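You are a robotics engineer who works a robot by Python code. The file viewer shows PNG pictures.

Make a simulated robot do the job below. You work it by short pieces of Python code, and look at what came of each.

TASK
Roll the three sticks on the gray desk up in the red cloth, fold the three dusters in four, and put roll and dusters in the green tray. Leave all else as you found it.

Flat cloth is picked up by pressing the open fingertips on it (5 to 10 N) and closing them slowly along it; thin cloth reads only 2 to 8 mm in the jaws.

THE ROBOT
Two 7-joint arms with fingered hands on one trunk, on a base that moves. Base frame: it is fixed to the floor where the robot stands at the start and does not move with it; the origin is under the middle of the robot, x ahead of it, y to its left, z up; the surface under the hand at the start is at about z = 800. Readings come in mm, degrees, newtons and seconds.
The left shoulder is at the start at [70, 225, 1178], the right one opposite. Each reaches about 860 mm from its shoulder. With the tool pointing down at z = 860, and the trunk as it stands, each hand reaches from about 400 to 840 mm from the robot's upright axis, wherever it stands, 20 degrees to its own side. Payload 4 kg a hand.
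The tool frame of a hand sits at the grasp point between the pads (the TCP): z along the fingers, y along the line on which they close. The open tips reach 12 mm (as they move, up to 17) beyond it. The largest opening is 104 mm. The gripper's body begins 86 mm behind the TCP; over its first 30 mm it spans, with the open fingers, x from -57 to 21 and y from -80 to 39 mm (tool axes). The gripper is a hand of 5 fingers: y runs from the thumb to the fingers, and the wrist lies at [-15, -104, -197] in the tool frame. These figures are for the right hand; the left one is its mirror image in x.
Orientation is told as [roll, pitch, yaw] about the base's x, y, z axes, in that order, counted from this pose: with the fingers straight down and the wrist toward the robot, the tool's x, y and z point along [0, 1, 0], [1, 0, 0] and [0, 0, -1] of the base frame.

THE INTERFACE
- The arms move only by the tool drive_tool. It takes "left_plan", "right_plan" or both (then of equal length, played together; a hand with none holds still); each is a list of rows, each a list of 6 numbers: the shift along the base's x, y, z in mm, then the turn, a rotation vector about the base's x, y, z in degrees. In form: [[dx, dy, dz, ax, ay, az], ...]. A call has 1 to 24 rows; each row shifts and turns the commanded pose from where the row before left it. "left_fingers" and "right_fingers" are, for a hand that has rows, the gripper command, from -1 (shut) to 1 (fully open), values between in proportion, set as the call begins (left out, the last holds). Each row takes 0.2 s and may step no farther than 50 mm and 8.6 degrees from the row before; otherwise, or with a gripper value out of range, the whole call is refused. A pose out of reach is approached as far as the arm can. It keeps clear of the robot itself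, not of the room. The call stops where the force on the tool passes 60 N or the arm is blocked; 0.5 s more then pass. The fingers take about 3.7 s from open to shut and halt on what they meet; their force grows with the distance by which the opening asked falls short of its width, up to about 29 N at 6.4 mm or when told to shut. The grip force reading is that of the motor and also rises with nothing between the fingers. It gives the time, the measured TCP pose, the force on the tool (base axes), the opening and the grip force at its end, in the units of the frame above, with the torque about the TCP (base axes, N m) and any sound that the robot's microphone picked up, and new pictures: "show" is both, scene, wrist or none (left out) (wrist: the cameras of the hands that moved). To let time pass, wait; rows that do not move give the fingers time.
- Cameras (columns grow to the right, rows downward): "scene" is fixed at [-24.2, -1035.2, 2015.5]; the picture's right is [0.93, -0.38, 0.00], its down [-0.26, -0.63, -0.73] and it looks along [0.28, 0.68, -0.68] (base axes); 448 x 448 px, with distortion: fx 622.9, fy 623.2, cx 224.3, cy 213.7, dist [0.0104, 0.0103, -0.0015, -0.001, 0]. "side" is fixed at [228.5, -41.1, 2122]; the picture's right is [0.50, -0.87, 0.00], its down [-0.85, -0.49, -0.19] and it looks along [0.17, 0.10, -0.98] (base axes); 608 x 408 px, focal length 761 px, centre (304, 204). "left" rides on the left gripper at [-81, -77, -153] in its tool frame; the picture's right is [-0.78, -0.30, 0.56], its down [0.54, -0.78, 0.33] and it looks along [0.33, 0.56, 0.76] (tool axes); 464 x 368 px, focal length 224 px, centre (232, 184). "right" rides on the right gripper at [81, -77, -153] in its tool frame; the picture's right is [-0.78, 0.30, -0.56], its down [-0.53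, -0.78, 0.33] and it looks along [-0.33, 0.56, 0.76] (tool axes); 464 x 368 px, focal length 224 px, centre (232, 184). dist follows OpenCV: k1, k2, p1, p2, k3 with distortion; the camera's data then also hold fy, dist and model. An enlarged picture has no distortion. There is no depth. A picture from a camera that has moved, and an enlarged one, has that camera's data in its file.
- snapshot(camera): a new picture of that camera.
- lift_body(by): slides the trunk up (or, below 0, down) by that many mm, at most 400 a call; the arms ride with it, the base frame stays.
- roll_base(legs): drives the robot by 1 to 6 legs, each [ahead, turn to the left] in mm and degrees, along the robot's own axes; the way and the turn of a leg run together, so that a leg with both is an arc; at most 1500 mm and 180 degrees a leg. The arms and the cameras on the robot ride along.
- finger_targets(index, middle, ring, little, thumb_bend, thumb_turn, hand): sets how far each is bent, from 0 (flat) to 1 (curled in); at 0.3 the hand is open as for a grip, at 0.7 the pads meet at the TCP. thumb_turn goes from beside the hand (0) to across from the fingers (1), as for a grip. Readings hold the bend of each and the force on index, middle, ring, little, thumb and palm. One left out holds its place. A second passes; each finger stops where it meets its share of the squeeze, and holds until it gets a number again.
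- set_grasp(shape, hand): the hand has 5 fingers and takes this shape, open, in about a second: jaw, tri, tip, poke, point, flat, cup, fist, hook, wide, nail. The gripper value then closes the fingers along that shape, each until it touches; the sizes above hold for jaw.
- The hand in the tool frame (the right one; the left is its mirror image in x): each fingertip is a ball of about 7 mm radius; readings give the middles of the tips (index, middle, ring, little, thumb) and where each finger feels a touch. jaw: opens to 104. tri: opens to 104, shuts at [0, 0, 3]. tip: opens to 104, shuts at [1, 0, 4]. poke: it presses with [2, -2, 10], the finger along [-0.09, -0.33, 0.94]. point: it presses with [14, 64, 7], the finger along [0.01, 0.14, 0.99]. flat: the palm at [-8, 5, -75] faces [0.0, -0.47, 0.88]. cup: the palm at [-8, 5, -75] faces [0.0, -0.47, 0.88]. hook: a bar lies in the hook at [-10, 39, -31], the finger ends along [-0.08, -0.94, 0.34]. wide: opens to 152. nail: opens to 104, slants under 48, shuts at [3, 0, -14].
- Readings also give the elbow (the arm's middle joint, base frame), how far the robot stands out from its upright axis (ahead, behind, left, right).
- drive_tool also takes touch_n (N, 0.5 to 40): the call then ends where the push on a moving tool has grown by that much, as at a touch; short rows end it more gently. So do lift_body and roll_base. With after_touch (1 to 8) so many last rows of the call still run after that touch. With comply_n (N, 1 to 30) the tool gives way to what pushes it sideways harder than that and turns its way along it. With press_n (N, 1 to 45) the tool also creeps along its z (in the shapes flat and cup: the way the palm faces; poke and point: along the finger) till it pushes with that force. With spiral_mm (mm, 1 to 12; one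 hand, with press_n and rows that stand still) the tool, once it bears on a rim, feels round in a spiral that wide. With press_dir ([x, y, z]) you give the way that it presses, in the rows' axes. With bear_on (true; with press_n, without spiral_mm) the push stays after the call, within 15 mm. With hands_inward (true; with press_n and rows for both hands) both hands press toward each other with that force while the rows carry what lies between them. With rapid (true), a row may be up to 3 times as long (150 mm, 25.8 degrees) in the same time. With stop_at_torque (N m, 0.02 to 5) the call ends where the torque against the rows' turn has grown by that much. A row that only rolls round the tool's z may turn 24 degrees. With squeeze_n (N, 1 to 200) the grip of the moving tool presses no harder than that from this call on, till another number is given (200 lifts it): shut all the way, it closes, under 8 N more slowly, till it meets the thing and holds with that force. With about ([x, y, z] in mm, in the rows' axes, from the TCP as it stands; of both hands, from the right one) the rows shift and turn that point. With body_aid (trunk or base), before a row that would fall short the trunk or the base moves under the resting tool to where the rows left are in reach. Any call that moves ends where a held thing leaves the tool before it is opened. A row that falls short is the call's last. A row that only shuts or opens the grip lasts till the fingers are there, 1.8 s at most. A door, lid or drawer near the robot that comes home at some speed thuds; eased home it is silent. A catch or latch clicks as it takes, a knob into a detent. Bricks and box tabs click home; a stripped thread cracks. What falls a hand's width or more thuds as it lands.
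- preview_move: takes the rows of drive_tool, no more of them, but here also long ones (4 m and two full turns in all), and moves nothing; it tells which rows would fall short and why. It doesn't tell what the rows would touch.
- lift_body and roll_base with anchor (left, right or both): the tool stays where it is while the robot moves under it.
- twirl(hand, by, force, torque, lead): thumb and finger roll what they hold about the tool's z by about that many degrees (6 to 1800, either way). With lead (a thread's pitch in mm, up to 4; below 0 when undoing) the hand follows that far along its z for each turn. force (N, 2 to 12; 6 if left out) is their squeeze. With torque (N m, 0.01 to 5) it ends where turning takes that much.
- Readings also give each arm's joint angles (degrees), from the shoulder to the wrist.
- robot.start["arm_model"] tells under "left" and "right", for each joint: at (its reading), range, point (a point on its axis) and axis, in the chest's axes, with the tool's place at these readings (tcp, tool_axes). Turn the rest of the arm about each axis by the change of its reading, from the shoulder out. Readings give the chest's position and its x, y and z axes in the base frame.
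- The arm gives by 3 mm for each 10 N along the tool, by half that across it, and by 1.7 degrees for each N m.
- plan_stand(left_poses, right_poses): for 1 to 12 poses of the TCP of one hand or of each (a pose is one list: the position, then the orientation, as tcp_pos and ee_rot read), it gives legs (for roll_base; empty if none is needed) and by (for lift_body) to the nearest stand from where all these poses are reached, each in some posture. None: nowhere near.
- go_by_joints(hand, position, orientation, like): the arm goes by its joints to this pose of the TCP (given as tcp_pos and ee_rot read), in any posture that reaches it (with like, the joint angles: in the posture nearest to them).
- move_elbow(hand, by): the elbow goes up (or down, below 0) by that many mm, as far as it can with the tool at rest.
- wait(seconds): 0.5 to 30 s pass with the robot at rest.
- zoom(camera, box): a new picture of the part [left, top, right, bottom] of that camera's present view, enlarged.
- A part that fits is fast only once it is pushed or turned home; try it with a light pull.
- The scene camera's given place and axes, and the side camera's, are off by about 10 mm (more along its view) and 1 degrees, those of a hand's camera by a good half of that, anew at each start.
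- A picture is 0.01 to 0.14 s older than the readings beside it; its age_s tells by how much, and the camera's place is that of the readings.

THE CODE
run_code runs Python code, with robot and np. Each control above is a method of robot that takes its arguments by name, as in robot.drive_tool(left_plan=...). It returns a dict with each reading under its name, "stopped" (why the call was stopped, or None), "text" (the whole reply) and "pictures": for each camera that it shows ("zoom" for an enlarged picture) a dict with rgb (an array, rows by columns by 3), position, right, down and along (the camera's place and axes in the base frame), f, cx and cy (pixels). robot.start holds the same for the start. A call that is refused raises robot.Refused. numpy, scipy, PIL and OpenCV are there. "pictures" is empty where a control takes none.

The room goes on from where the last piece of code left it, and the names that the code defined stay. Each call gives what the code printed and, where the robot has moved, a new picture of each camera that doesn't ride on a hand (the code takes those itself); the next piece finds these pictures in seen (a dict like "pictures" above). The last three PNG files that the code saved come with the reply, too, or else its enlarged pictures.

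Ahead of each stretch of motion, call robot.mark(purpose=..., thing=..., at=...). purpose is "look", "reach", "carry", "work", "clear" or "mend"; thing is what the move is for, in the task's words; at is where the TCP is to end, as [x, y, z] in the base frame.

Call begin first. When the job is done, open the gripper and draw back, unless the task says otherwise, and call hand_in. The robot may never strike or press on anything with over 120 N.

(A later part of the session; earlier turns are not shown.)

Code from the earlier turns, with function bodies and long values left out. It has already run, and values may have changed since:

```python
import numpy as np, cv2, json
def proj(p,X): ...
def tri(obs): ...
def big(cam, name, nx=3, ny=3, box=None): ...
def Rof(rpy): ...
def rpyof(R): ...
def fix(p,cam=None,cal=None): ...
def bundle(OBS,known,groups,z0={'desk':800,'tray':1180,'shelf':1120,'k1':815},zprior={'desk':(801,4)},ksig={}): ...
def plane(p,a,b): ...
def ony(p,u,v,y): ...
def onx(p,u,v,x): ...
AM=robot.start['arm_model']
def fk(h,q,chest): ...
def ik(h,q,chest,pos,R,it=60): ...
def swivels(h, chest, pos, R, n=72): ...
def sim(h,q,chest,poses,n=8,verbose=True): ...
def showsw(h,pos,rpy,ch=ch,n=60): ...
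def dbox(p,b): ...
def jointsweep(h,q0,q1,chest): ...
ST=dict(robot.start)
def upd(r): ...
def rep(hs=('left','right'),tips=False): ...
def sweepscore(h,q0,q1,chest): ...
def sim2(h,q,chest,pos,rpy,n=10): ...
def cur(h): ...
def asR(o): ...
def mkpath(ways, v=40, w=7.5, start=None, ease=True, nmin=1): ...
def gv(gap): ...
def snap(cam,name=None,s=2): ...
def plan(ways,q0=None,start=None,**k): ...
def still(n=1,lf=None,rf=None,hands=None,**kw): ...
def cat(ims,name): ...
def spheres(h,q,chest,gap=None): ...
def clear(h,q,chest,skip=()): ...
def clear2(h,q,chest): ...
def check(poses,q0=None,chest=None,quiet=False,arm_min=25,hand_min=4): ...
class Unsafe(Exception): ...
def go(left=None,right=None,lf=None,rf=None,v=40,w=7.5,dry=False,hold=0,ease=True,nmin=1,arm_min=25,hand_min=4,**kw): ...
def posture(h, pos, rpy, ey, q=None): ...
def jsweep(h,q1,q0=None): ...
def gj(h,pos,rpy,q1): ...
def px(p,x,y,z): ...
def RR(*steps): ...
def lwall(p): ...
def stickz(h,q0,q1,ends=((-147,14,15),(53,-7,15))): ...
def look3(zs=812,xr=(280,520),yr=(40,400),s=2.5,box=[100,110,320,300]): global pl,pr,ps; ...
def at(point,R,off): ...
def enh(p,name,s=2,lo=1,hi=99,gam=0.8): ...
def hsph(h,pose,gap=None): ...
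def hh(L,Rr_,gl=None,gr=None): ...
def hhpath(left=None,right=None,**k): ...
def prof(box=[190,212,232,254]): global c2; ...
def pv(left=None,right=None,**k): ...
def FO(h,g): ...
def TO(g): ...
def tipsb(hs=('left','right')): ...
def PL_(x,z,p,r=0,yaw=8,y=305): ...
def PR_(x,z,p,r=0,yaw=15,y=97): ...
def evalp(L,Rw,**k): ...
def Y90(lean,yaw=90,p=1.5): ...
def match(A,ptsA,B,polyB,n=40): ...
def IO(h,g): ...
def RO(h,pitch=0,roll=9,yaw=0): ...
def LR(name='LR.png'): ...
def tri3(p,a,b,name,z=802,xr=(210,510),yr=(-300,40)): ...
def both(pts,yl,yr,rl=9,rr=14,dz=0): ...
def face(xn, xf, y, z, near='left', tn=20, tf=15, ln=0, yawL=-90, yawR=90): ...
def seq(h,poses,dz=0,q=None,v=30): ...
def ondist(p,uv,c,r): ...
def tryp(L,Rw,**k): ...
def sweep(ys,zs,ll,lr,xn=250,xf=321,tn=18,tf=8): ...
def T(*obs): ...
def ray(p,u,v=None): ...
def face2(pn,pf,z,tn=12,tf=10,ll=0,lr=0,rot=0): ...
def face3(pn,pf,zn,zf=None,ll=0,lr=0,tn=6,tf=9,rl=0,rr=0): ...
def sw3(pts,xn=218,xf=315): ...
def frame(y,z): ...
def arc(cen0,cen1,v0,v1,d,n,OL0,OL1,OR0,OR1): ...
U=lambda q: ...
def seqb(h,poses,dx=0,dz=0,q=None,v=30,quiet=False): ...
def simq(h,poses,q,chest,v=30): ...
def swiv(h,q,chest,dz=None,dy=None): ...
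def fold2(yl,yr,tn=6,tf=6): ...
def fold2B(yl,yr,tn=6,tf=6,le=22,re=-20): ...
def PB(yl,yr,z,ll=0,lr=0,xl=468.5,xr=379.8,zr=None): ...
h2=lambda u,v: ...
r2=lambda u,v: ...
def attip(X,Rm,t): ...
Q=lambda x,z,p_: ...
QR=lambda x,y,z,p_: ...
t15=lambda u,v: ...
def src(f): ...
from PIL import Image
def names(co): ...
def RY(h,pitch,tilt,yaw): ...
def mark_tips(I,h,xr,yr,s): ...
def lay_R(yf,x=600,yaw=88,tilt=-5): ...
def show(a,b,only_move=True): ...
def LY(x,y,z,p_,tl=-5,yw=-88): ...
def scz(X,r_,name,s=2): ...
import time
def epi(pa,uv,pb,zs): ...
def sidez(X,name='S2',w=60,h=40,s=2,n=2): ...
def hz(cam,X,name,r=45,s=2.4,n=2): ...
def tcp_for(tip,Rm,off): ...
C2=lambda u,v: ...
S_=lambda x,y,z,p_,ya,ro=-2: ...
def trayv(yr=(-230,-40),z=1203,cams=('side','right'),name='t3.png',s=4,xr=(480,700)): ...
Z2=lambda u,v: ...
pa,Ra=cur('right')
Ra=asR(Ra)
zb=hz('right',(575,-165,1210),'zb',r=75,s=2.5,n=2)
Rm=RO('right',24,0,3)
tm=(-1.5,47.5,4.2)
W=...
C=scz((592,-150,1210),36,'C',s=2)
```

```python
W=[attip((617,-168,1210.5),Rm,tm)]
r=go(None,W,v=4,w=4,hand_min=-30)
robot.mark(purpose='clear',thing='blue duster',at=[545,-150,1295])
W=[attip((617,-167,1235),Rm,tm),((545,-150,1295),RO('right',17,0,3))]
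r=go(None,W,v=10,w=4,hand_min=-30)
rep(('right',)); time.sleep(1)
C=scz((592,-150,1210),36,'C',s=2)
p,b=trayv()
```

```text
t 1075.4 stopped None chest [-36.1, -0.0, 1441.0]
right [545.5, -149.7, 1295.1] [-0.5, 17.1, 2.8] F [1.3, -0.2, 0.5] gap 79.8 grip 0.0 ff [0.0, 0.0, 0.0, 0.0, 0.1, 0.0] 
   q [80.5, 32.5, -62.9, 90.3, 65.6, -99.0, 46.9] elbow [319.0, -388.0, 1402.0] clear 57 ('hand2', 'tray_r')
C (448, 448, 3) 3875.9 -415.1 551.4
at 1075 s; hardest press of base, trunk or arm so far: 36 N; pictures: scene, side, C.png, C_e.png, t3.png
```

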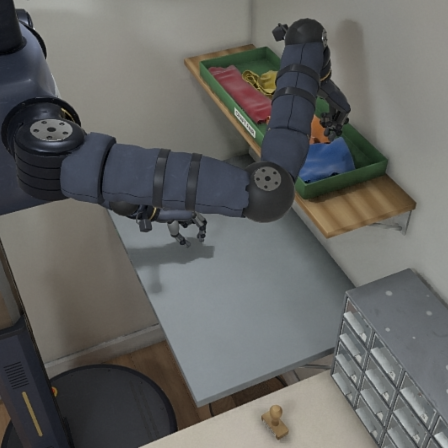

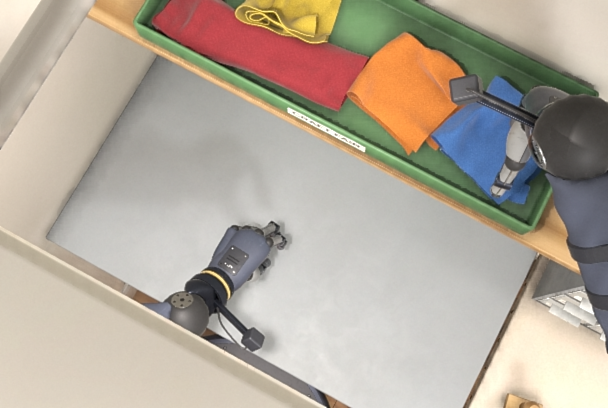

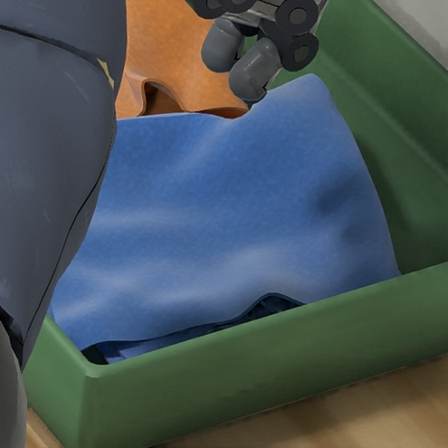

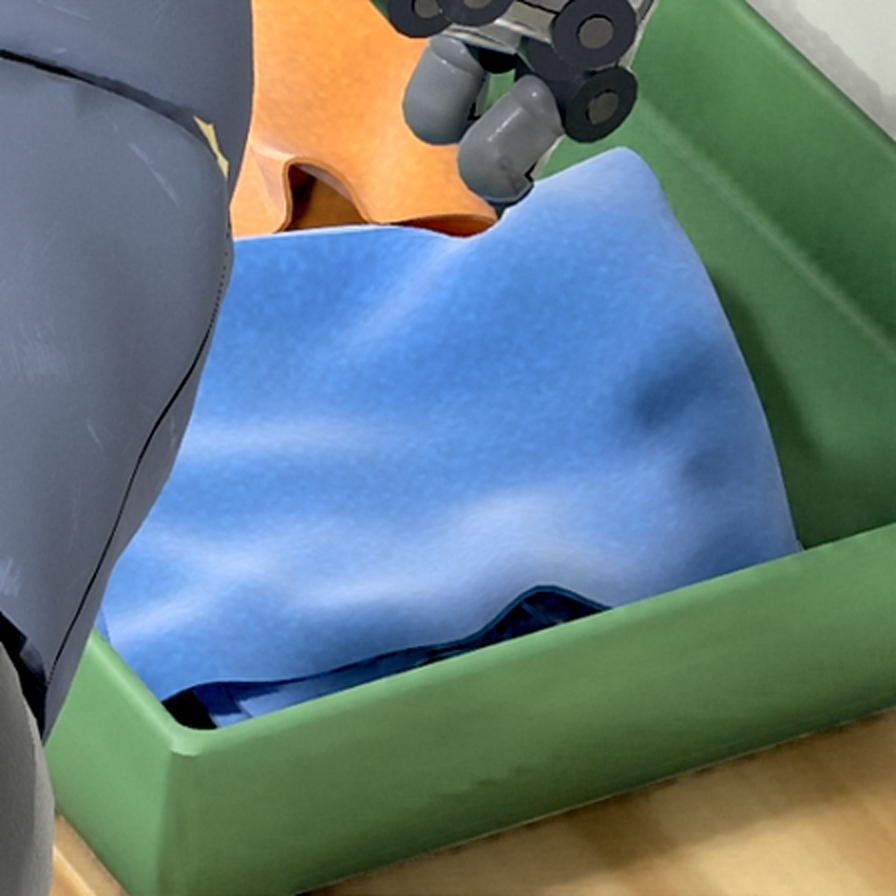

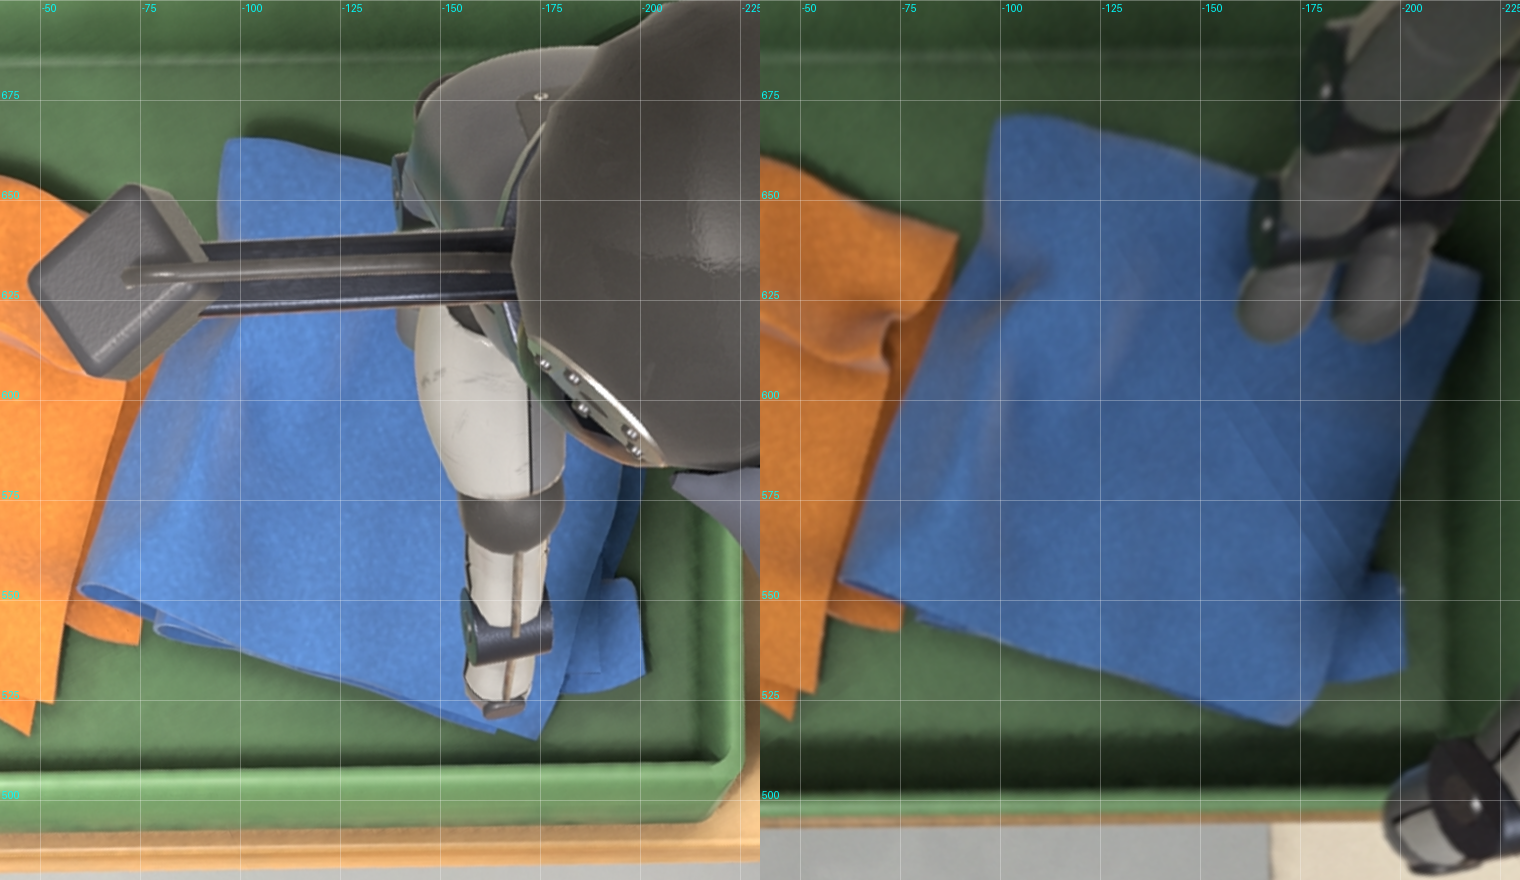

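```python
S2=sidez((625,175,1215),w=66,h=44,s=2,n=3)
C=scz((620,170,1215),30,'C',s=2)
zb=hz('right',(625,170,1215),'zb',r=34,s=2.5,n=3)
Image.open('S2_e.png').save('S2_e_.png')
```

```text
C (448, 448, 3) 4647.8 -124.5 1182.1
Traceback (most recent call last):
  File "code512", line 3, in <module>
    zb=hz('right',(625,170,1215),'zb',r=34,s=2.5,n=3)
  File "code463", line 7, in hz
    p=robot.zoom(camera=cam,box=[int(max(u-rw,0)),int(max(v-r,0)),int(min(u+rw,464)),int(min(v+r,368))])['pictures']['zoom']; acc.append(np.asarray(p['rgb']).astype(float))
      ~~~~~~~~~~^^^^^^^^^^^^^^^^^^^^^^^^^^^^^^^^^^^^^^^^^^^^^^^^^^^^^^^^^^^^^^^^^^^^^^^^^^^^^^^^^^^^^^^^
Refused: -9 is not a number from 0 to 464
at 1075 s; hardest press of base, trunk or arm so far: 36 N; pictures: S2_e.png, C.png, C_e.png
```

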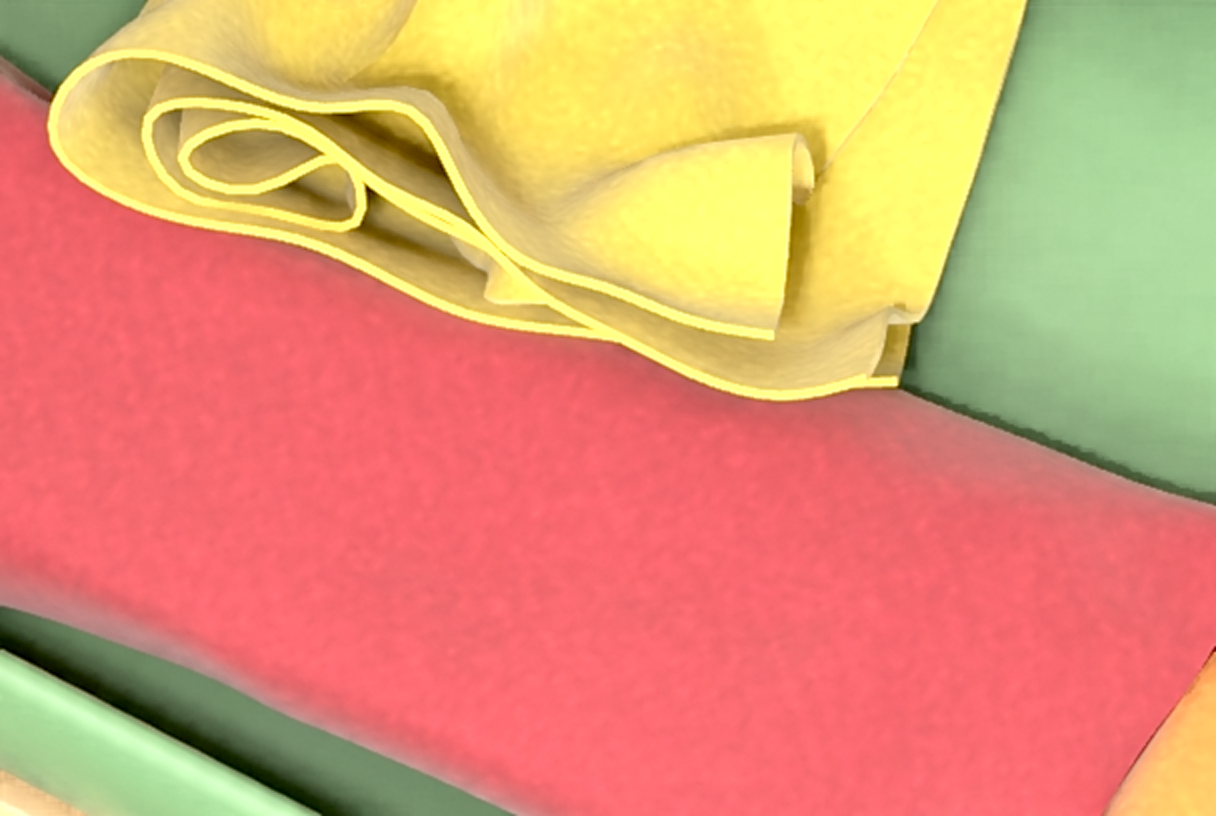

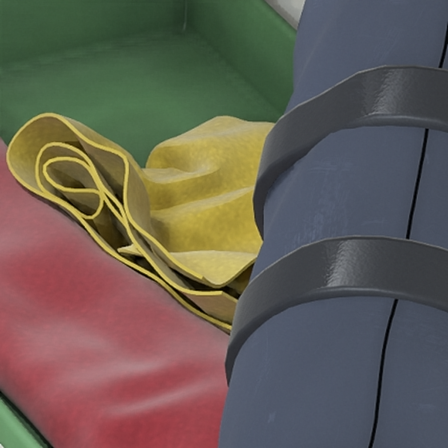

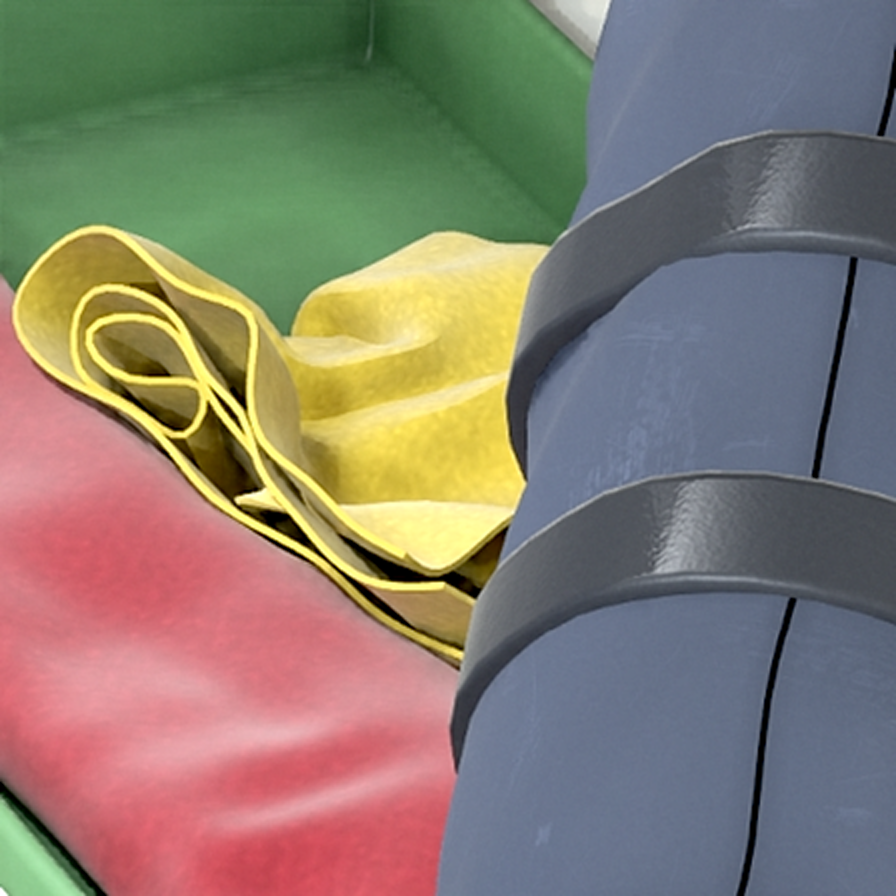

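```python
S=lambda u,v:(S2,(u/2,v/2))
print('L1 corner',T(S(775,337),C2(408,558)))
print('L2 corner',T(S(868,376),C2(442,586)))
print('L3 corner',T(S(487,298),C2(237,498)))
print('L1'); match(fix(S2),np.array([(720,323),(650,298),(590,279),(530,262),(470,215),(420,110),(300,104),(130,52)])/2,fix(C),np.array([(408,558),(370,540),(330,508),(290,470),(262,445),(247,400),(252,325),(235,300),(190,282),(140,245),(100,230)])/2)
print('L2'); match(fix(S2),np.array([(820,390),(770,398),(720,388),(670,366),(620,343),(560,305),(500,255)])/2,fix(C),np.array([(442,586),(400,587),(365,580),(335,555),(300,520),(270,485),(250,445)])/2)
print('L4'); match(fix(S2),np.array([(590,333),(520,325),(460,313),(400,285),(320,243)])/2,fix(C),np.array([(462,660),(420,640),(380,612),(340,580),(300,548),(250,520),(220,500),(190,468),(160,440),(120,405)])/2)
for uv in ((897,384),(880,380)):
    o,d=ray(S2,(uv[0]/2,uv[1]/2)); print([((o+d*(z-o[2])/d[2]).round(0).tolist(),(2*proj(fix(C),o+d*(z-o[2])/d[2])).round(0).tolist()) for z in (1205,1215,1225,1235)])
for uv in ((462,660),(420,640),(380,612)):
    o,d=ray(C,(uv[0]/2,uv[1]/2)); print([((o+d*(z-o[2])/d[2]).round(0).tolist(),(2*proj(fix(S2),o+d*(z-o[2])/d[2])).round(0).tolist()) for z in (1215,1222,1229,1236)])
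```

```text
L1 corner (array([ 589. ,  128.9, 1225. ]), [0.7, 0.7])
L2 corner (array([ 588.5,  114.6, 1228.1]), [0.1, 0.1])
L3 corner (array([ 577.2,  167.9, 1217.9]), [0.6, 0.6])
L1
(np.float64(360.0), np.float64(161.5)) [184. 269.] [ 586.2  136.6 1225.5] [0.0, 0.0]
(np.float64(325.0), np.float64(149.0)) [166. 255.] [ 584.6  146.7 1225.6] [0.0, 0.0]
(np.float64(295.0), np.float64(139.5)) [149. 238.] [ 582.1  154.7 1228. ] [0.0, 0.0]
(np.float64(265.0), np.float64(131.0)) [105. 145.] [ 565.   154.  1266.6] [0.0, 0.0]
(np.float64(235.0), np.float64(107.5)) [101. 144.] [ 569.5  165.8 1260. ] [0.0, 0.0]
(np.float64(210.0), np.float64(55.0)) [152. 242.] [ 603.7  194.7 1199.9] [0.0, 0.0]
(np.float64(150.0), np.float64(52.0)) [ 82. 132.] [ 577.6  197.  1246.4] [0.0, 0.0]
(np.float64(65.0), np.float64(26.0)) [ 50. 115.] [ 576.8  222.7 1239.2] [1.1, 1.1]
L2
(np.float64(410.0), np.float64(195.0)) [201. 293.] [ 584.1  119.7 1226.3] [0.0, 0.0]
(np.float64(385.0), np.float64(199.0)) [182. 290.] [ 580.   125.2 1225.6] [0.0, 0.0]
(np.float64(360.0), np.float64(194.0)) [165. 275.] [ 576.8  131.3 1228.4] [0.0, 0.0]
(np.float64(335.0), np.float64(183.0)) [153. 263.] [ 576.   138.7 1229. ] [0.0, 0.0]
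(np.float64(310.0), np.float64(171.5)) [141. 249.] [ 575.   146.  1230.4] [0.0, 0.0]
(np.float64(280.0), np.float64(152.5)) [128. 229.] [ 574.8  155.2 1233.1] [0.0, 0.0]
(np.float64(250.0), np.float64(127.5)) [126. 224.] [ 579.6  167.3 1227.3] [0.2, 0.2]
L4
(np.float64(295.0), np.float64(166.5)) [141. 269.] [ 578.9  153.  1218.4] [0.0, 0.0]
(np.float64(260.0), np.float64(162.5)) [118. 255.] [ 574.7  161.6 1219.7] [0.0, 0.0]
(np.float64(230.0), np.float64(156.5)) [ 98. 237.] [ 570.7  168.8 1223.6] [0.0, 0.0]
(np.float64(200.0), np.float64(142.5)) [ 85. 225.] [ 570.3  178.1 1223.4] [0.0, 0.0]
(np.float64(160.0), np.float64(121.5)) [ 70. 211.] [ 571.   191.3 1221.3] [0.0, 0.0]
[([599.0, 115.0, 1205.0], [491.0, 696.0]), ([595.0, 113.0, 1215.0], [477.0, 654.0]), ([591.0, 111.0, 1225.0], [462.0, 611.0]), ([587.0, 109.0, 1235.0], [447.0, 567.0])]
[([598.0, 117.0, 1205.0], [481.0, 690.0]), ([594.0, 115.0, 1215.0], [467.0, 648.0]), ([590.0, 113.0, 1225.0], [452.0, 605.0]), ([586.0, 112.0, 1235.0], [437.0, 561.0])]
[([592.0, 112.0, 1215.0], [891.0, 404.0]), ([586.0, 102.0, 1222.0], [938.0, 448.0]), ([581.0, 92.0, 1229.0], [986.0, 494.0]), ([576.0, 82.0, 1236.0], [1035.0, 540.0])]
[([588.0, 120.0, 1215.0], [827.0, 397.0]), ([583.0, 110.0, 1222.0], [874.0, 442.0]), ([577.0, 100.0, 1229.0], [922.0, 487.0]), ([572.0, 90.0, 1236.0], [971.0, 533.0])]
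[([586.0, 131.0, 1215.0], [755.0, 375.0]), ([581.0, 121.0, 1222.0], [802.0, 420.0]), ([575.0, 110.0, 1229.0], [850.0, 465.0]), ([570.0, 100.0, 1236.0], [898.0, 511.0])]
at 1075 s; hardest press of base, trunk or arm so far: 36 N; pictures: none, as the robot has not moved
```

```python
print(np.array(AM['left']['range']).tolist()); print(np.array(AM['right']['range']).tolist())
chest=np.array(ST['chest position'])
def G1(xc,y,z,pl=0,pr=0,rl=3,rr=-13,d=89): return ((xc+d/2,y,z),RO('left',pl,rl,-84)),((xc-d/2,y,z),RO('right',pr,rr,90))
path=[G1(385,20,816),G1(380,-10,880,-5,-5),G1(360,-60,980,-10,-10),G1(335,-80,1100,-15,-15),G1(330,-60,1250,-20,-20),G1(350,-20,1400,-28,-28),G1(440,20,1465,-32,-32),G1(580,45,1465,-32,-32),G1(580,45,1425,-28,-28),G1(580,-25,1385,-20,-25),G1(580,-90,1325,-10,-20),G1(580,-55,1295,-12,-12),G1(580,0,1265,-15,-5),G1(580,35,1240,-18,0)]
qL0=np.array(ST['left_joint angles']); qR0=np.array([-13.4,28,-30,97.2,2,-22.1,36.6])
qL,o=simq('left',[((400,50,890),RO('left',-5,5,-30)),((425,30,860),RO('left',0,3,-70)),path[0][0]],swiv('left',qL0,chest,dz=-15),chest); print(qL.round(0),o)
qR,o=simq('right',[((350,-110,890),RO('right',2,-4,27)),((345,-30,875),RO('right',2,-12,70)),path[0][1]],qR0,chest); print(qR.round(0),o)
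for w in path[1:]:
    qL,ol=simq('left',[w[0]],qL,chest); qR,o_=simq('right',[w[1]],qR,chest)
    print(np.round(w[0][0]),'L',qL.round(0),ol); print('              R',qR.round(0),o_,'hh',hh((np.array(w[0][0]),w[0][1]),(np.array(w[1][0]),w[1][1])))
```

```text
[[-66.0, 170.0], [-23.0, 147.0], [-147.0, 147.0], [2.0, 144.0], [-164.0, 164.0], [-115.0, 115.0], [-172.0, 172.0]]
[[-66.0, 170.0], [-23.0, 147.0], [-147.0, 147.0], [2.0, 144.0], [-164.0, 164.0], [-115.0, 115.0], [-172.0, 172.0]]
[ 44.  14. -91.  48. 108. -34. -75.] {'arm': (-4, 'lwall'), 'hand': (51, 'hand10', 'desk'), 'mg': (37, 2), 'er': 0.0, 'ey': 381}
[ 30.  21. -86.  76.  47. -24. -36.] {'arm': (184, 'shelf'), 'hand': (50, 'hand10', 'desk'), 'mg': (40, 4), 'er': 0.0, 'ey': -325}
[424. -10. 880.] L [ 49.  20. -94.  65. 105. -30. -62.] {'arm': (57, 'shelf'), 'hand': (62, 'hand10', 'desk'), 'mg': (38, 2), 'er': 0.0, 'ey': 318}
              R [ 32.  33. -85.  92.  50. -25. -35.] {'arm': (169, 'shelf'), 'hand': (61, 'hand10', 'desk'), 'mg': (46, 2), 'er': 0.0, 'ey': -337} hh (29, 10, 3)
[404. -60. 980.] L [  60.   23. -100.   85.   94.  -25.  -37.] {'arm': (41, 'lwall'), 'hand': (26, 'hand14', 'shelf'), 'mg': (44, 2), 'er': 0.0, 'ey': 338}
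              R [ 35.  50. -82. 114.  56. -26. -34.] {'arm': (169, 'shelf'), 'hand': (123, 'hand10', 'desk'), 'mg': (30, 4), 'er': 0.0, 'ey': -399} hh (28, 11, 6)
[ 380.  -80. 1100.] L [  71.   29. -100.  104.   83.  -25.  -13.] {'arm': (14, 'lwall'), 'hand': (28, 'hand14', 'shelf'), 'mg': (40, 4), 'er': 0.0, 'ey': 365}
              R [ 41.  64. -78. 134.  64. -29. -30.] {'arm': (181, 'shelf'), 'hand': (148, 'hand8', 'shelf'), 'mg': (10, 4), 'er': 0.0, 'ey': -471} hh (29, 11, 6)
[ 374.  -60. 1250.] L [ 83.  37. -90. 117.  95. -32. -10.] {'arm': (-30, 'lwall'), 'hand': (45, 'hand8', 'shelf'), 'mg': (27, 4), 'er': 0.0, 'ey': 408}
              R [ 18.  36. -18. 142.  78. -78. -29.] {'arm': (222, 'shelf'), 'hand': (149, 'hand3', 'shelf'), 'mg': (2, 4), 'er': 15.1, 'ey': -414} hh (30, 11, 3)
[ 394.  -20. 1400.] L [ 90.  44. -74. 114. 118. -42. -20.] {'arm': (-64, 'lwall'), 'hand': (83, 'hand3', 'tray_f'), 'mg': (27, 4), 'er': 0.0, 'ey': 442}
              R [ 48.  25. -18. 140.  85. -84.  -4.] {'arm': (167, 'shelf'), 'hand': (166, 'hand3', 'tray_f'), 'mg': (1, 4), 'er': 0.0, 'ey': -361} hh (31, 11, 3)
[ 484.   20. 1465.] L [ 90.  40. -66.  92. 130. -57. -36.] {'arm': (-63, 'lwall'), 'hand': (158, 'hand8', 'bwall'), 'mg': (32, 4), 'er': 0.0, 'ey': 441}
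              R [ 61.  17. -23. 118.  83. -82. -11.] {'arm': (140, 'shelf'), 'hand': (219, 'hand4', 'tray_f'), 'mg': (7, 4), 'er': 0.0, 'ey': -313} hh (31, 7, 6)
[ 624.   45. 1465.] L [ 94.  20. -64.  42. 133. -77. -59.] {'arm': (-37, 'lwall'), 'hand': (18, 'hand8', 'bwall'), 'mg': (31, 5), 'er': 0.0, 'ey': 416}
              R [ 69.   9. -26.  86.  83. -79. -34.] {'arm': (132, 'tray_r'), 'hand': (120, 'hand3', 'bwall'), 'mg': (29, 4), 'er': 0.0, 'ey': -271} hh (31, 7, 6)
[ 624.   45. 1425.] L [ 92.  21. -67.  45. 131. -76. -59.] {'arm': (54, 'lwall'), 'hand': (18, 'hand8', 'bwall'), 'mg': (32, 5), 'er': 0.0, 'ey': 325}
              R [ 66.  10. -28.  87.  81. -79. -35.] {'arm': (129, 'tray_r'), 'hand': (120, 'hand3', 'bwall'), 'mg': (33, 2), 'er': 0.0, 'ey': -273} hh (31, 11, 3)
[ 624.  -25. 1385.] L [ 93.  12. -72.  42. 126. -72. -56.] {'arm': (62, 'lwall'), 'hand': (16, 'hand8', 'bwall'), 'mg': (34, 5), 'er': 0.0, 'ey': 317}
              R [ 60.  18. -25.  91.  85. -83. -41.] {'arm': (132, 'tray_r'), 'hand': (120, 'hand3', 'bwall'), 'mg': (32, 6), 'er': 0.0, 'ey': -284} hh (30, 11, 3)
[ 624.  -90. 1325.] L [ 93.  -2. -78.  29. 121. -72. -56.] {'arm': (85, 'bwall'), 'hand': (15, 'hand8', 'bwall'), 'mg': (21, 2), 'er': 0.0, 'ey': 262}
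              R [ 54.  26. -23.  92.  87. -86. -49.] {'arm': (139, 'tray_r'), 'hand': (77, 'hand4', 'tray_f'), 'mg': (29, 6), 'er': 0.0, 'ey': -329} hh (29, 11, 6)
[ 624.  -55. 1295.] L [ 88.   6. -78.  39. 121. -69. -57.] {'arm': (84, 'bwall'), 'hand': (15, 'hand8', 'bwall'), 'mg': (23, 2), 'er': 0.0, 'ey': 239}
              R [ 56.  22. -31.  92.  79. -85. -46.] {'arm': (124, 'tray_r'), 'hand': (56, 'hand4', 'tray_f'), 'mg': (30, 6), 'er': 0.0, 'ey': -341} hh (28, 11, 6)
[ 624.    0. 1265.] L [ 83.  15. -76.  46. 123. -68. -61.] {'arm': (85, 'bwall'), 'hand': (15, 'hand8', 'bwall'), 'mg': (31, 2), 'er': 0.0, 'ey': 291}
              R [ 58.  16. -39.  89.  71. -85. -42.] {'arm': (109, 'tray_f'), 'hand': (37, 'hand4', 'tray_f'), 'mg': (30, 6), 'er': 0.0, 'ey': -302} hh (27, 11, 6)
[ 624.   35. 1240.] L [ 79.  20. -74.  48. 125. -68. -67.] {'arm': (62, 'lwall'), 'hand': (16, 'hand8', 'bwall'), 'mg': (39, 5), 'er': 0.0, 'ey': 317}
              R [ 60.  11. -45.  86.  65. -84. -40.] {'arm': (101, 'tray_r'), 'hand': (20, 'hand0', 'tray_f'), 'mg': (31, 6), 'er': 0.0, 'ey': -273} hh (27, 11, 6)
at 1075 s; hardest press of base, trunk or arm so far: 36 N; pictures: none, as the robot has not moved
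```

```python
outS=np.array([(420,110),(380,101),(300,104),(250,90),(200,67),(130,52),(85,70),(55,110),(55,150),(90,187),(150,213),(230,230),(320,243)])/2
for nm,pts,poly in (('outer far',[(235,300),(190,282),(140,245),(100,230)],outS[:7]),('outer near',[(55,250),(20,295),(22,335),(60,375),(120,405)],outS[5:])):
    print(nm); match(fix(C),np.array(pts)/2,fix(S2),poly)
inS=np.array([(290,118),(240,103),(190,102),(155,115),(147,145),(165,180),(200,200),(270,213),(340,228)])/2
print('inner'); match(fix(C),np.array([(160,298),(125,287),(90,300),(75,335),(85,385)])/2,fix(S2),inS)
W=[((345,50,960),RO('left',-12,6,3)),((340,50,1100),RO('left',-12,2,5)),((365,90,1260),RO('left',-12,0,5)),((460,160,1315),RO('left',-12,3,5)),((555,218,1285),RO('left',-12,8,3)),((578,222,1228),RO('left',-12,10,3))]
for dz in (0,-12):
    q=np.array(ST['left_joint angles']) if dz==0 else swiv('left',ST['left_joint angles'],chest,dz=dz)
    for w in W:
        q,o=simq('left',[w],q,chest); print(dz,np.round(w[0]),q.round(0),fk('left',q,chest)[2][3].round(0),o)
```

```text
outer far
(np.float64(117.5), np.float64(150.0)) [201.  53.] [ 585.2  185.5 1243.8] [0.0, 0.0]
(np.float64(95.0), np.float64(141.0)) [166.  51.] [ 581.   194.  1243.7] [0.0, 0.0]
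(np.float64(70.0), np.float64(122.5)) [129.  46.] [ 575.9  202.6 1247.3] [0.0, 0.0]
(np.float64(50.0), np.float64(115.0)) [81. 29.] [ 575.6  217.6 1242.5] [0.0, 0.0]
outer near
(np.float64(27.5), np.float64(125.0)) [43. 35.] [ 572.5  228.5 1233.9] [0.0, 0.0]
(np.float64(10.0), np.float64(147.5)) [28. 60.] [ 567.4  231.2 1225.2] [0.0, 0.0]
(np.float64(11.0), np.float64(167.5)) [28. 68.] [ 568.5  232.6 1216.6] [0.0, 0.0]
(np.float64(30.0), np.float64(187.5)) [31. 50.] [ 578.5  238.5 1203.5] [0.0, 0.0]
(np.float64(60.0), np.float64(202.5)) [53. 31.] [ 590.1  238.8 1194.8] [0.0, 0.0]
inner
(np.float64(80.0), np.float64(149.0)) [145.  59.] [ 578.2  199.3 1238.6] [0.0, 0.0]
(np.float64(62.5), np.float64(143.5)) [110.  51.] [ 576.6  209.6 1235.7] [0.0, 0.0]
(np.float64(45.0), np.float64(150.0)) [82. 56.] [ 573.9  217.4 1229.9] [0.0, 0.0]
(np.float64(37.5), np.float64(167.5)) [74. 70.] [ 572.   219.2 1222.8] [0.0, 0.0]
(np.float64(42.5), np.float64(192.5)) [74. 74.] [ 575.5  222.1 1211. ] [0.0, 0.0]
0 [345  50 960] [-10.  17. -46. 114. -33. -61.  62.] [  -6.  310. 1124.] {'arm': (51, 'lwall'), 'hand': (103, 'hand10', 'desk'), 'mg': (30, 4), 'er': 0.0, 'ey': 324}
0 [ 340   50 1100] [ -4.  10. -48. 134. -33. -90.  44.] [  25.  265. 1113.] {'arm': (67, 'lwall'), 'hand': (105, 'hand5', 'shelf'), 'mg': (10, 4), 'er': 0.0, 'ey': 308}
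0 [ 365   90 1260] [  14.  -18.  -32.  143.  -39. -115.    5.] [ 124.  115. 1143.] {'arm': (115, 'lwall'), 'hand': (96, 'hand5', 'tray_f'), 'mg': (0, 6), 'er': 10.0, 'ey': 261}
0 [ 460  160 1315] [  34.  -22.   -1.  134.  -26. -115.  -12.] [ 220.   99. 1199.] {'arm': (186, 'lwall'), 'hand': (73, 'hand1', 'tray_f'), 'mg': (0, 6), 'er': 0.0, 'ey': 111}
0 [ 555  218 1285] [  40.  -16.   17.  115.   -9. -102.  -15.] [ 254.  138. 1210.] {'arm': (138, 'tray_f'), 'hand': (51, 'hand4', 'tray_f'), 'mg': (1, 2), 'er': 0.0, 'ey': 138}
0 [ 578  222 1228] [ 35. -16.  21. 109.  -4. -92. -16.] [ 233.  139. 1192.] {'arm': (109, 'tray_f'), 'hand': (22, 'hand4', 'floor'), 'mg': (7, 2), 'er': 0.0, 'ey': 139}
-12 [345  50 960] [-14.  13. -41. 114. -34. -58.  56.] [ -28.  288. 1123.] {'arm': (71, 'lwall'), 'hand': (103, 'hand10', 'desk'), 'mg': (30, 4), 'er': 0.0, 'ey': 303}
-12 [ 340   50 1100] [ -8.   5. -44. 134. -35. -86.  39.] [   0.  242. 1113.] {'arm': (88, 'lwall'), 'hand': (105, 'hand5', 'shelf'), 'mg': (10, 4), 'er': 0.0, 'ey': 286}
-12 [ 365   90 1260] [  14.  -18.  -32.  143.  -39. -115.    5.] [ 124.  115. 1143.] {'arm': (138, 'lwall'), 'hand': (96, 'hand5', 'tray_f'), 'mg': (0, 6), 'er': 10.0, 'ey': 237}
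-12 [ 460  160 1315] [  34.  -22.   -1.  134.  -26. -115.  -12.] [ 220.   99. 1199.] {'arm': (186, 'lwall'), 'hand': (73, 'hand1', 'tray_f'), 'mg': (0, 2), 'er': 0.0, 'ey': 112}
-12 [ 555  218 1285] [  40.  -16.   17.  115.   -9. -102.  -15.] [ 254.  138. 1210.] {'arm': (138, 'tray_f'), 'hand': (51, 'hand4', 'tray_f'), 'mg': (1, 2), 'er': 0.0, 'ey': 138}
-12 [ 578  222 1228] [ 35. -16.  21. 109.  -4. -92. -16.] [ 233.  139. 1192.] {'arm': (109, 'tray_f'), 'hand': (22, 'hand4', 'floor'), 'mg': (7, 2), 'er': 0.0, 'ey': 139}
at 1075 s; hardest press of base, trunk or arm so far: 36 N; pictures: none, as the robot has not moved
```

```python
W=[((570,-40,1305),RO('right',2,-8,42)),((594,75,1280),RO('right',-22,-10,76)),((598,110,1240),RO('right',-32,-10,78)),((602,138,1222),RO('right',-32,-10,78))]
seq('right',W); print(tryp(None,W,v=20))
for r_ in (0,-20):
    W2=W[:1]+[(w[0],RO('right',-32,r_,78)) for w in W[1:]]; q,o=simq('right',W2,ST['right_joint angles'],chest); print(r_,q.round(0),o)
```

```text
right [ 570  -40 1305] q [ 80.  24. -65.  91.  63. -80.  16.] elb [ 339. -345. 1398.] err 0.0 mg 18 arm 180 ('fore0.2', 'tray_r') hand 62 ('hand3', 'bwall')
   right [ 594   75 1280] q [ 68.  17. -58.  79.  81. -51. -29.] elb [ 335. -307. 1333.] err 0.0 mg 38 arm 107 ('fore0.5', 'tray_f') hand 53 ('hand3', 'bwall')
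   right [ 598  110 1240] q [ 60.  13. -55.  74.  86. -41. -43.] elb [ 320. -285. 1287.] err 0.0 mg 36 arm 57 ('fore0.8', 'tray_f') hand 13 ('hand4', 'floor')
   right [ 602  138 1222] q [ 59.   9. -57.  69.  86. -39. -46.] elb [ 322. -259. 1283.] err 0.0 mg 32 arm 43 ('fore0.8', 'tray_f') hand -5 ('hand4', 'floor')
every row is in reach
0 [ 61.   5. -51.  58.  96. -50. -54.] {'arm': (40, 'tray_f'), 'hand': (-5, 'hand4', 'floor'), 'mg': (18, 6), 'er': 0.0, 'ey': -236}
-20 [ 61.  13. -65.  77.  70. -28. -30.] {'arm': (45, 'tray_f'), 'hand': (-4, 'hand4', 'floor'), 'mg': (17, 6), 'er': 0.0, 'ey': -280}
at 1075 s; hardest press of base, trunk or arm so far: 36 N; pictures: scene, side
```

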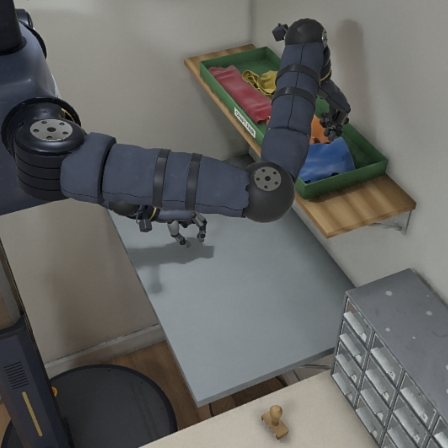

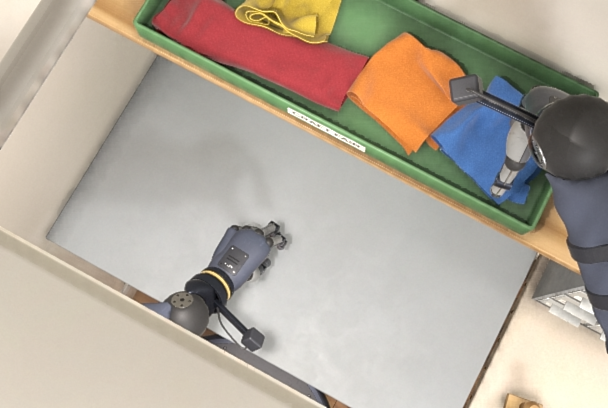

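```python
robot.mark(purpose='mend',thing='yellow duster (take a corner to refold it)',at=[602,138,1222])
W=[((570,-45,1303),RO('right',2,-8,42)),((595,85,1268),RO('right',-28,-10,78))]
r=go(None,W,rf=gv(28),v=22,w=7)
rep(('right',)); tipsb(('right',))
S2=sidez((610,140,1220),w=45,h=30,s=2,n=2)
C=scz((605,135,1220),20,'C',s=2)
zb=hz('right',(605,135,1220),'zb',r=45,s=2.5,n=3)
Image.open('S2_e.png').save('S2_e_.png')
```

```text
t 1078.6 stopped None chest [-36.4, -0.1, 1440.6]
right [595.2, 85.1, 1267.4] [-9.7, -28.0, 77.7] F [0.2, -0.3, 3.9] gap 28.3 grip 0.1 ff [0.0, 0.0, 0.0, 0.0, 0.0, 0.0] 
   q [64.3, 16.9, -56.7, 77.6, 85.7, -45.9, -37.2] elbow [327.0, -305.0, 1311.9] clear 56 ('hand4', 'floor')
right [[592.5, 107.3, 1272.2], [608.5, 102.6, 1275.4], [602.6, 48.5, 1315.5], [612.4, 42.5, 1322.9], [592.3, 67.7, 1254.5]]
C (448, 448, 3) 6976.6 -310.4 1595.7
at 1079 s; hardest press of base, trunk or arm so far: 36 N; pictures: scene, side, C_e.png, zb_e.png, S2_e_.png
```

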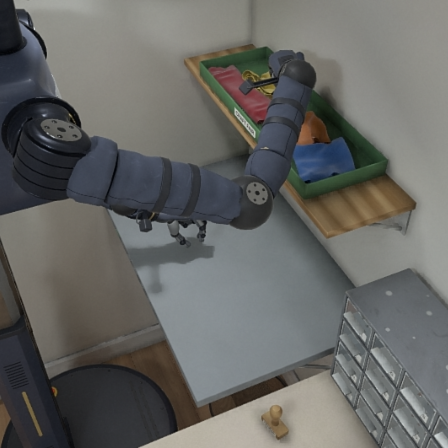

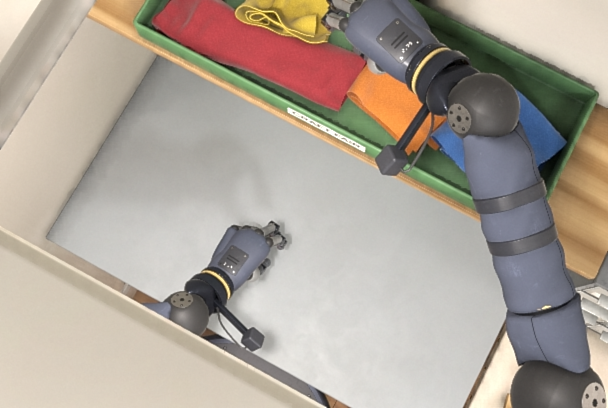

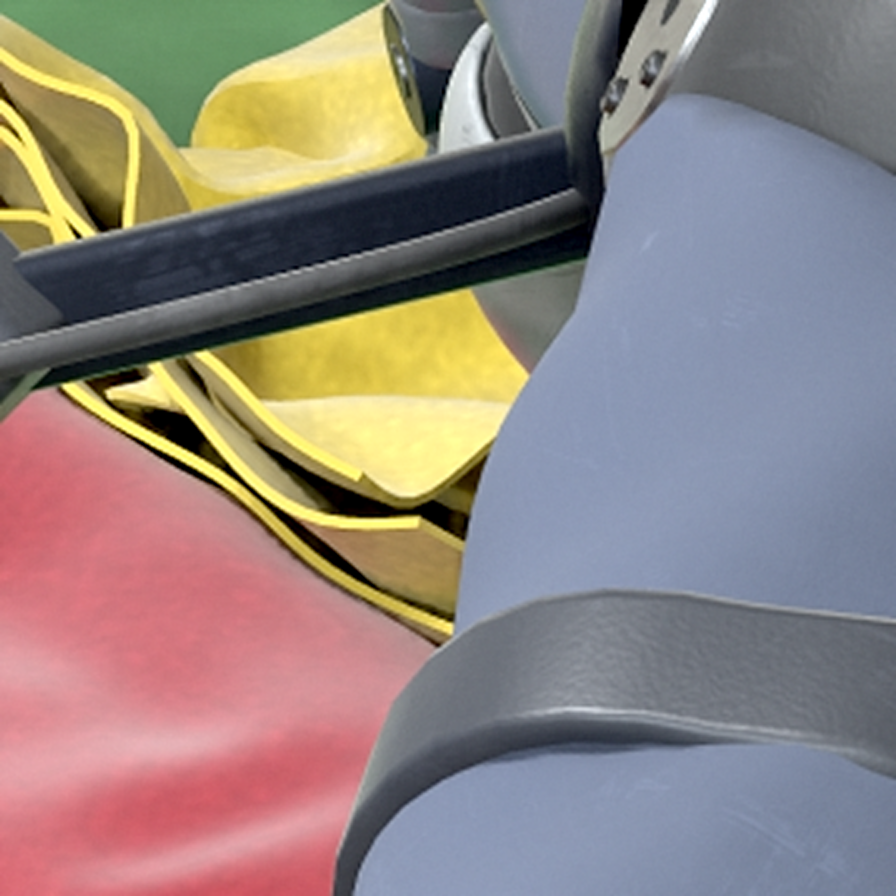

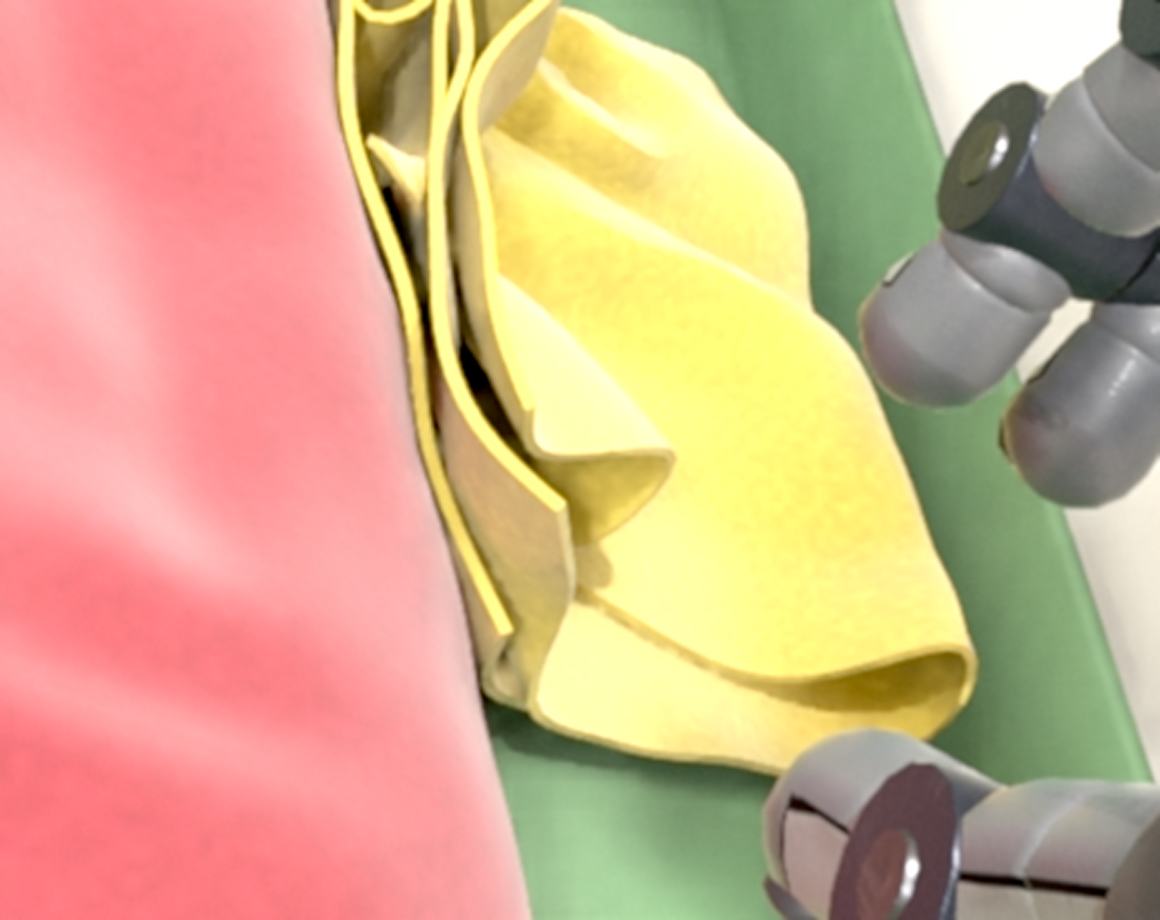

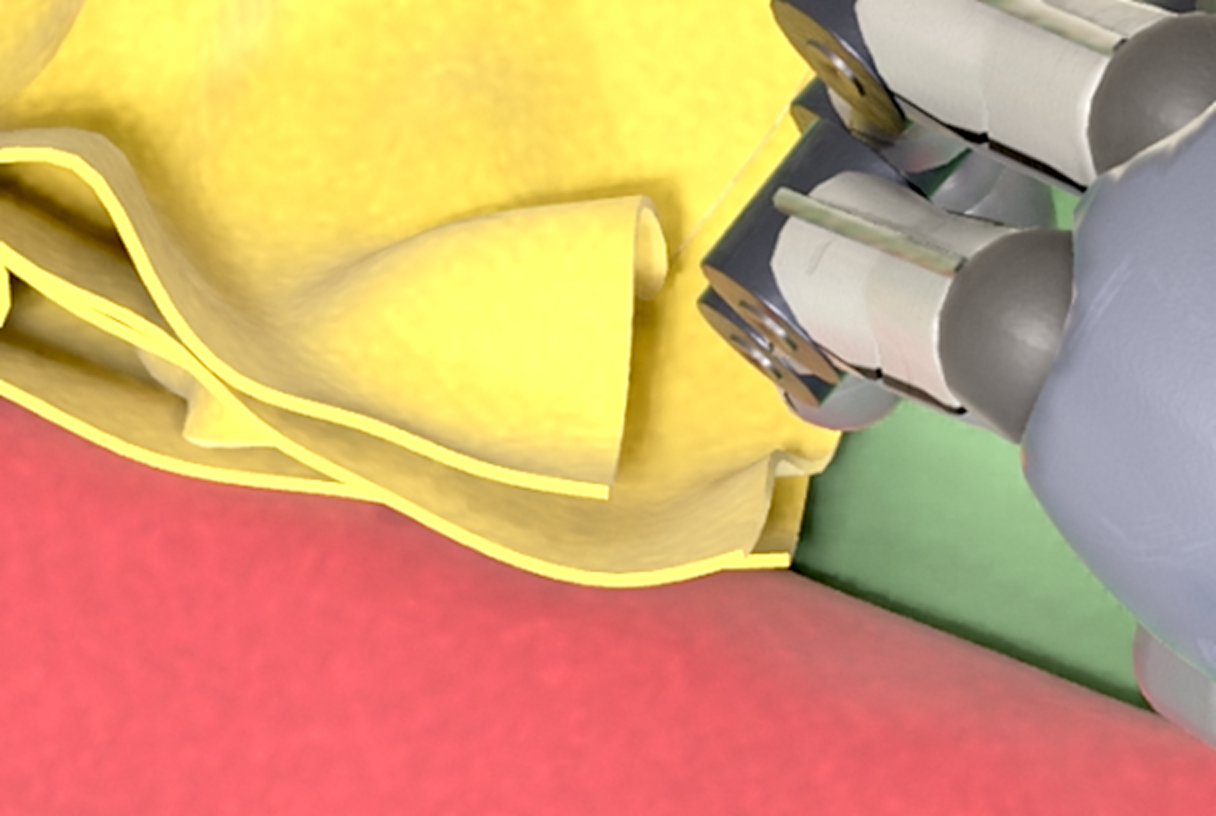

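```python
zb1=zb
for nm,uv in dict(L2a=(540,712),L2b=(660,755),L2c=(780,772),L2d=(935,738),apex=(974,665),top=(945,647),top2=(860,668),L1low=(770,680),L1b=(600,598)).items():
    o,d=ray(zb,(uv[0]/2.5,uv[1]/2.5)); print(nm,[(o+d*(z-o[2])/d[2]).round(0).tolist() for z in (1197,1205,1213,1221)])
print('L1 corner',T(Z2(530,412),(S2,(607/2,493/2))),'curl',T(Z2(672,457),(S2,(645/2,200/2))),'L2 corner',T(Z2(562,505),(S2,(745/2,553/2))),'L4',T(Z2(508,633),(S2,(790/2,562/2))),'L2a',T(Z2(540,712),(S2,(822/2,470/2))))
zw=hz('right',(640,150,1210),'zw',r=75,s=2.5,n=2)
```

```text
L2a [[619.0, 123.0, 1197.0], [611.0, 115.0, 1205.0], [602.0, 107.0, 1213.0], [594.0, 99.0, 1221.0]]
L2b [[638.0, 124.0, 1197.0], [629.0, 116.0, 1205.0], [619.0, 108.0, 1213.0], [610.0, 100.0, 1221.0]]
L2c [[661.0, 129.0, 1197.0], [650.0, 121.0, 1205.0], [639.0, 113.0, 1213.0], [628.0, 104.0, 1221.0]]
L2d [[697.0, 147.0, 1197.0], [685.0, 138.0, 1205.0], [672.0, 129.0, 1213.0], [659.0, 120.0, 1221.0]]
apex [[713.0, 166.0, 1197.0], [700.0, 156.0, 1205.0], [686.0, 145.0, 1213.0], [672.0, 135.0, 1221.0]]
top [[706.0, 166.0, 1197.0], [693.0, 156.0, 1205.0], [680.0, 146.0, 1213.0], [667.0, 136.0, 1221.0]]
top2 [[683.0, 154.0, 1197.0], [671.0, 144.0, 1205.0], [659.0, 134.0, 1213.0], [647.0, 125.0, 1221.0]]
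L1low [[662.0, 143.0, 1197.0], [651.0, 134.0, 1205.0], [641.0, 125.0, 1213.0], [630.0, 116.0, 1221.0]]
L1b [[632.0, 144.0, 1197.0], [623.0, 135.0, 1205.0], [613.0, 126.0, 1213.0], [604.0, 117.0, 1221.0]]
L1 corner (array([ 587.7,  128.2, 1228.7]), [0.9, 0.9]) curl (array([ 617.2,  140.9, 1222.7]), [0.3, 0.3]) L2 corner (array([ 587.1,  113.6, 1232.1]), [0.6, 0.6]) L4 (array([ 595.1,  112.4, 1215.8]), [0.8, 0.8]) L2a (array([ 609.9,  115.9, 1204.4]), [1.4, 1.4])
at 1079 s; hardest press of base, trunk or arm so far: 36 N; pictures: zw_e.png
```

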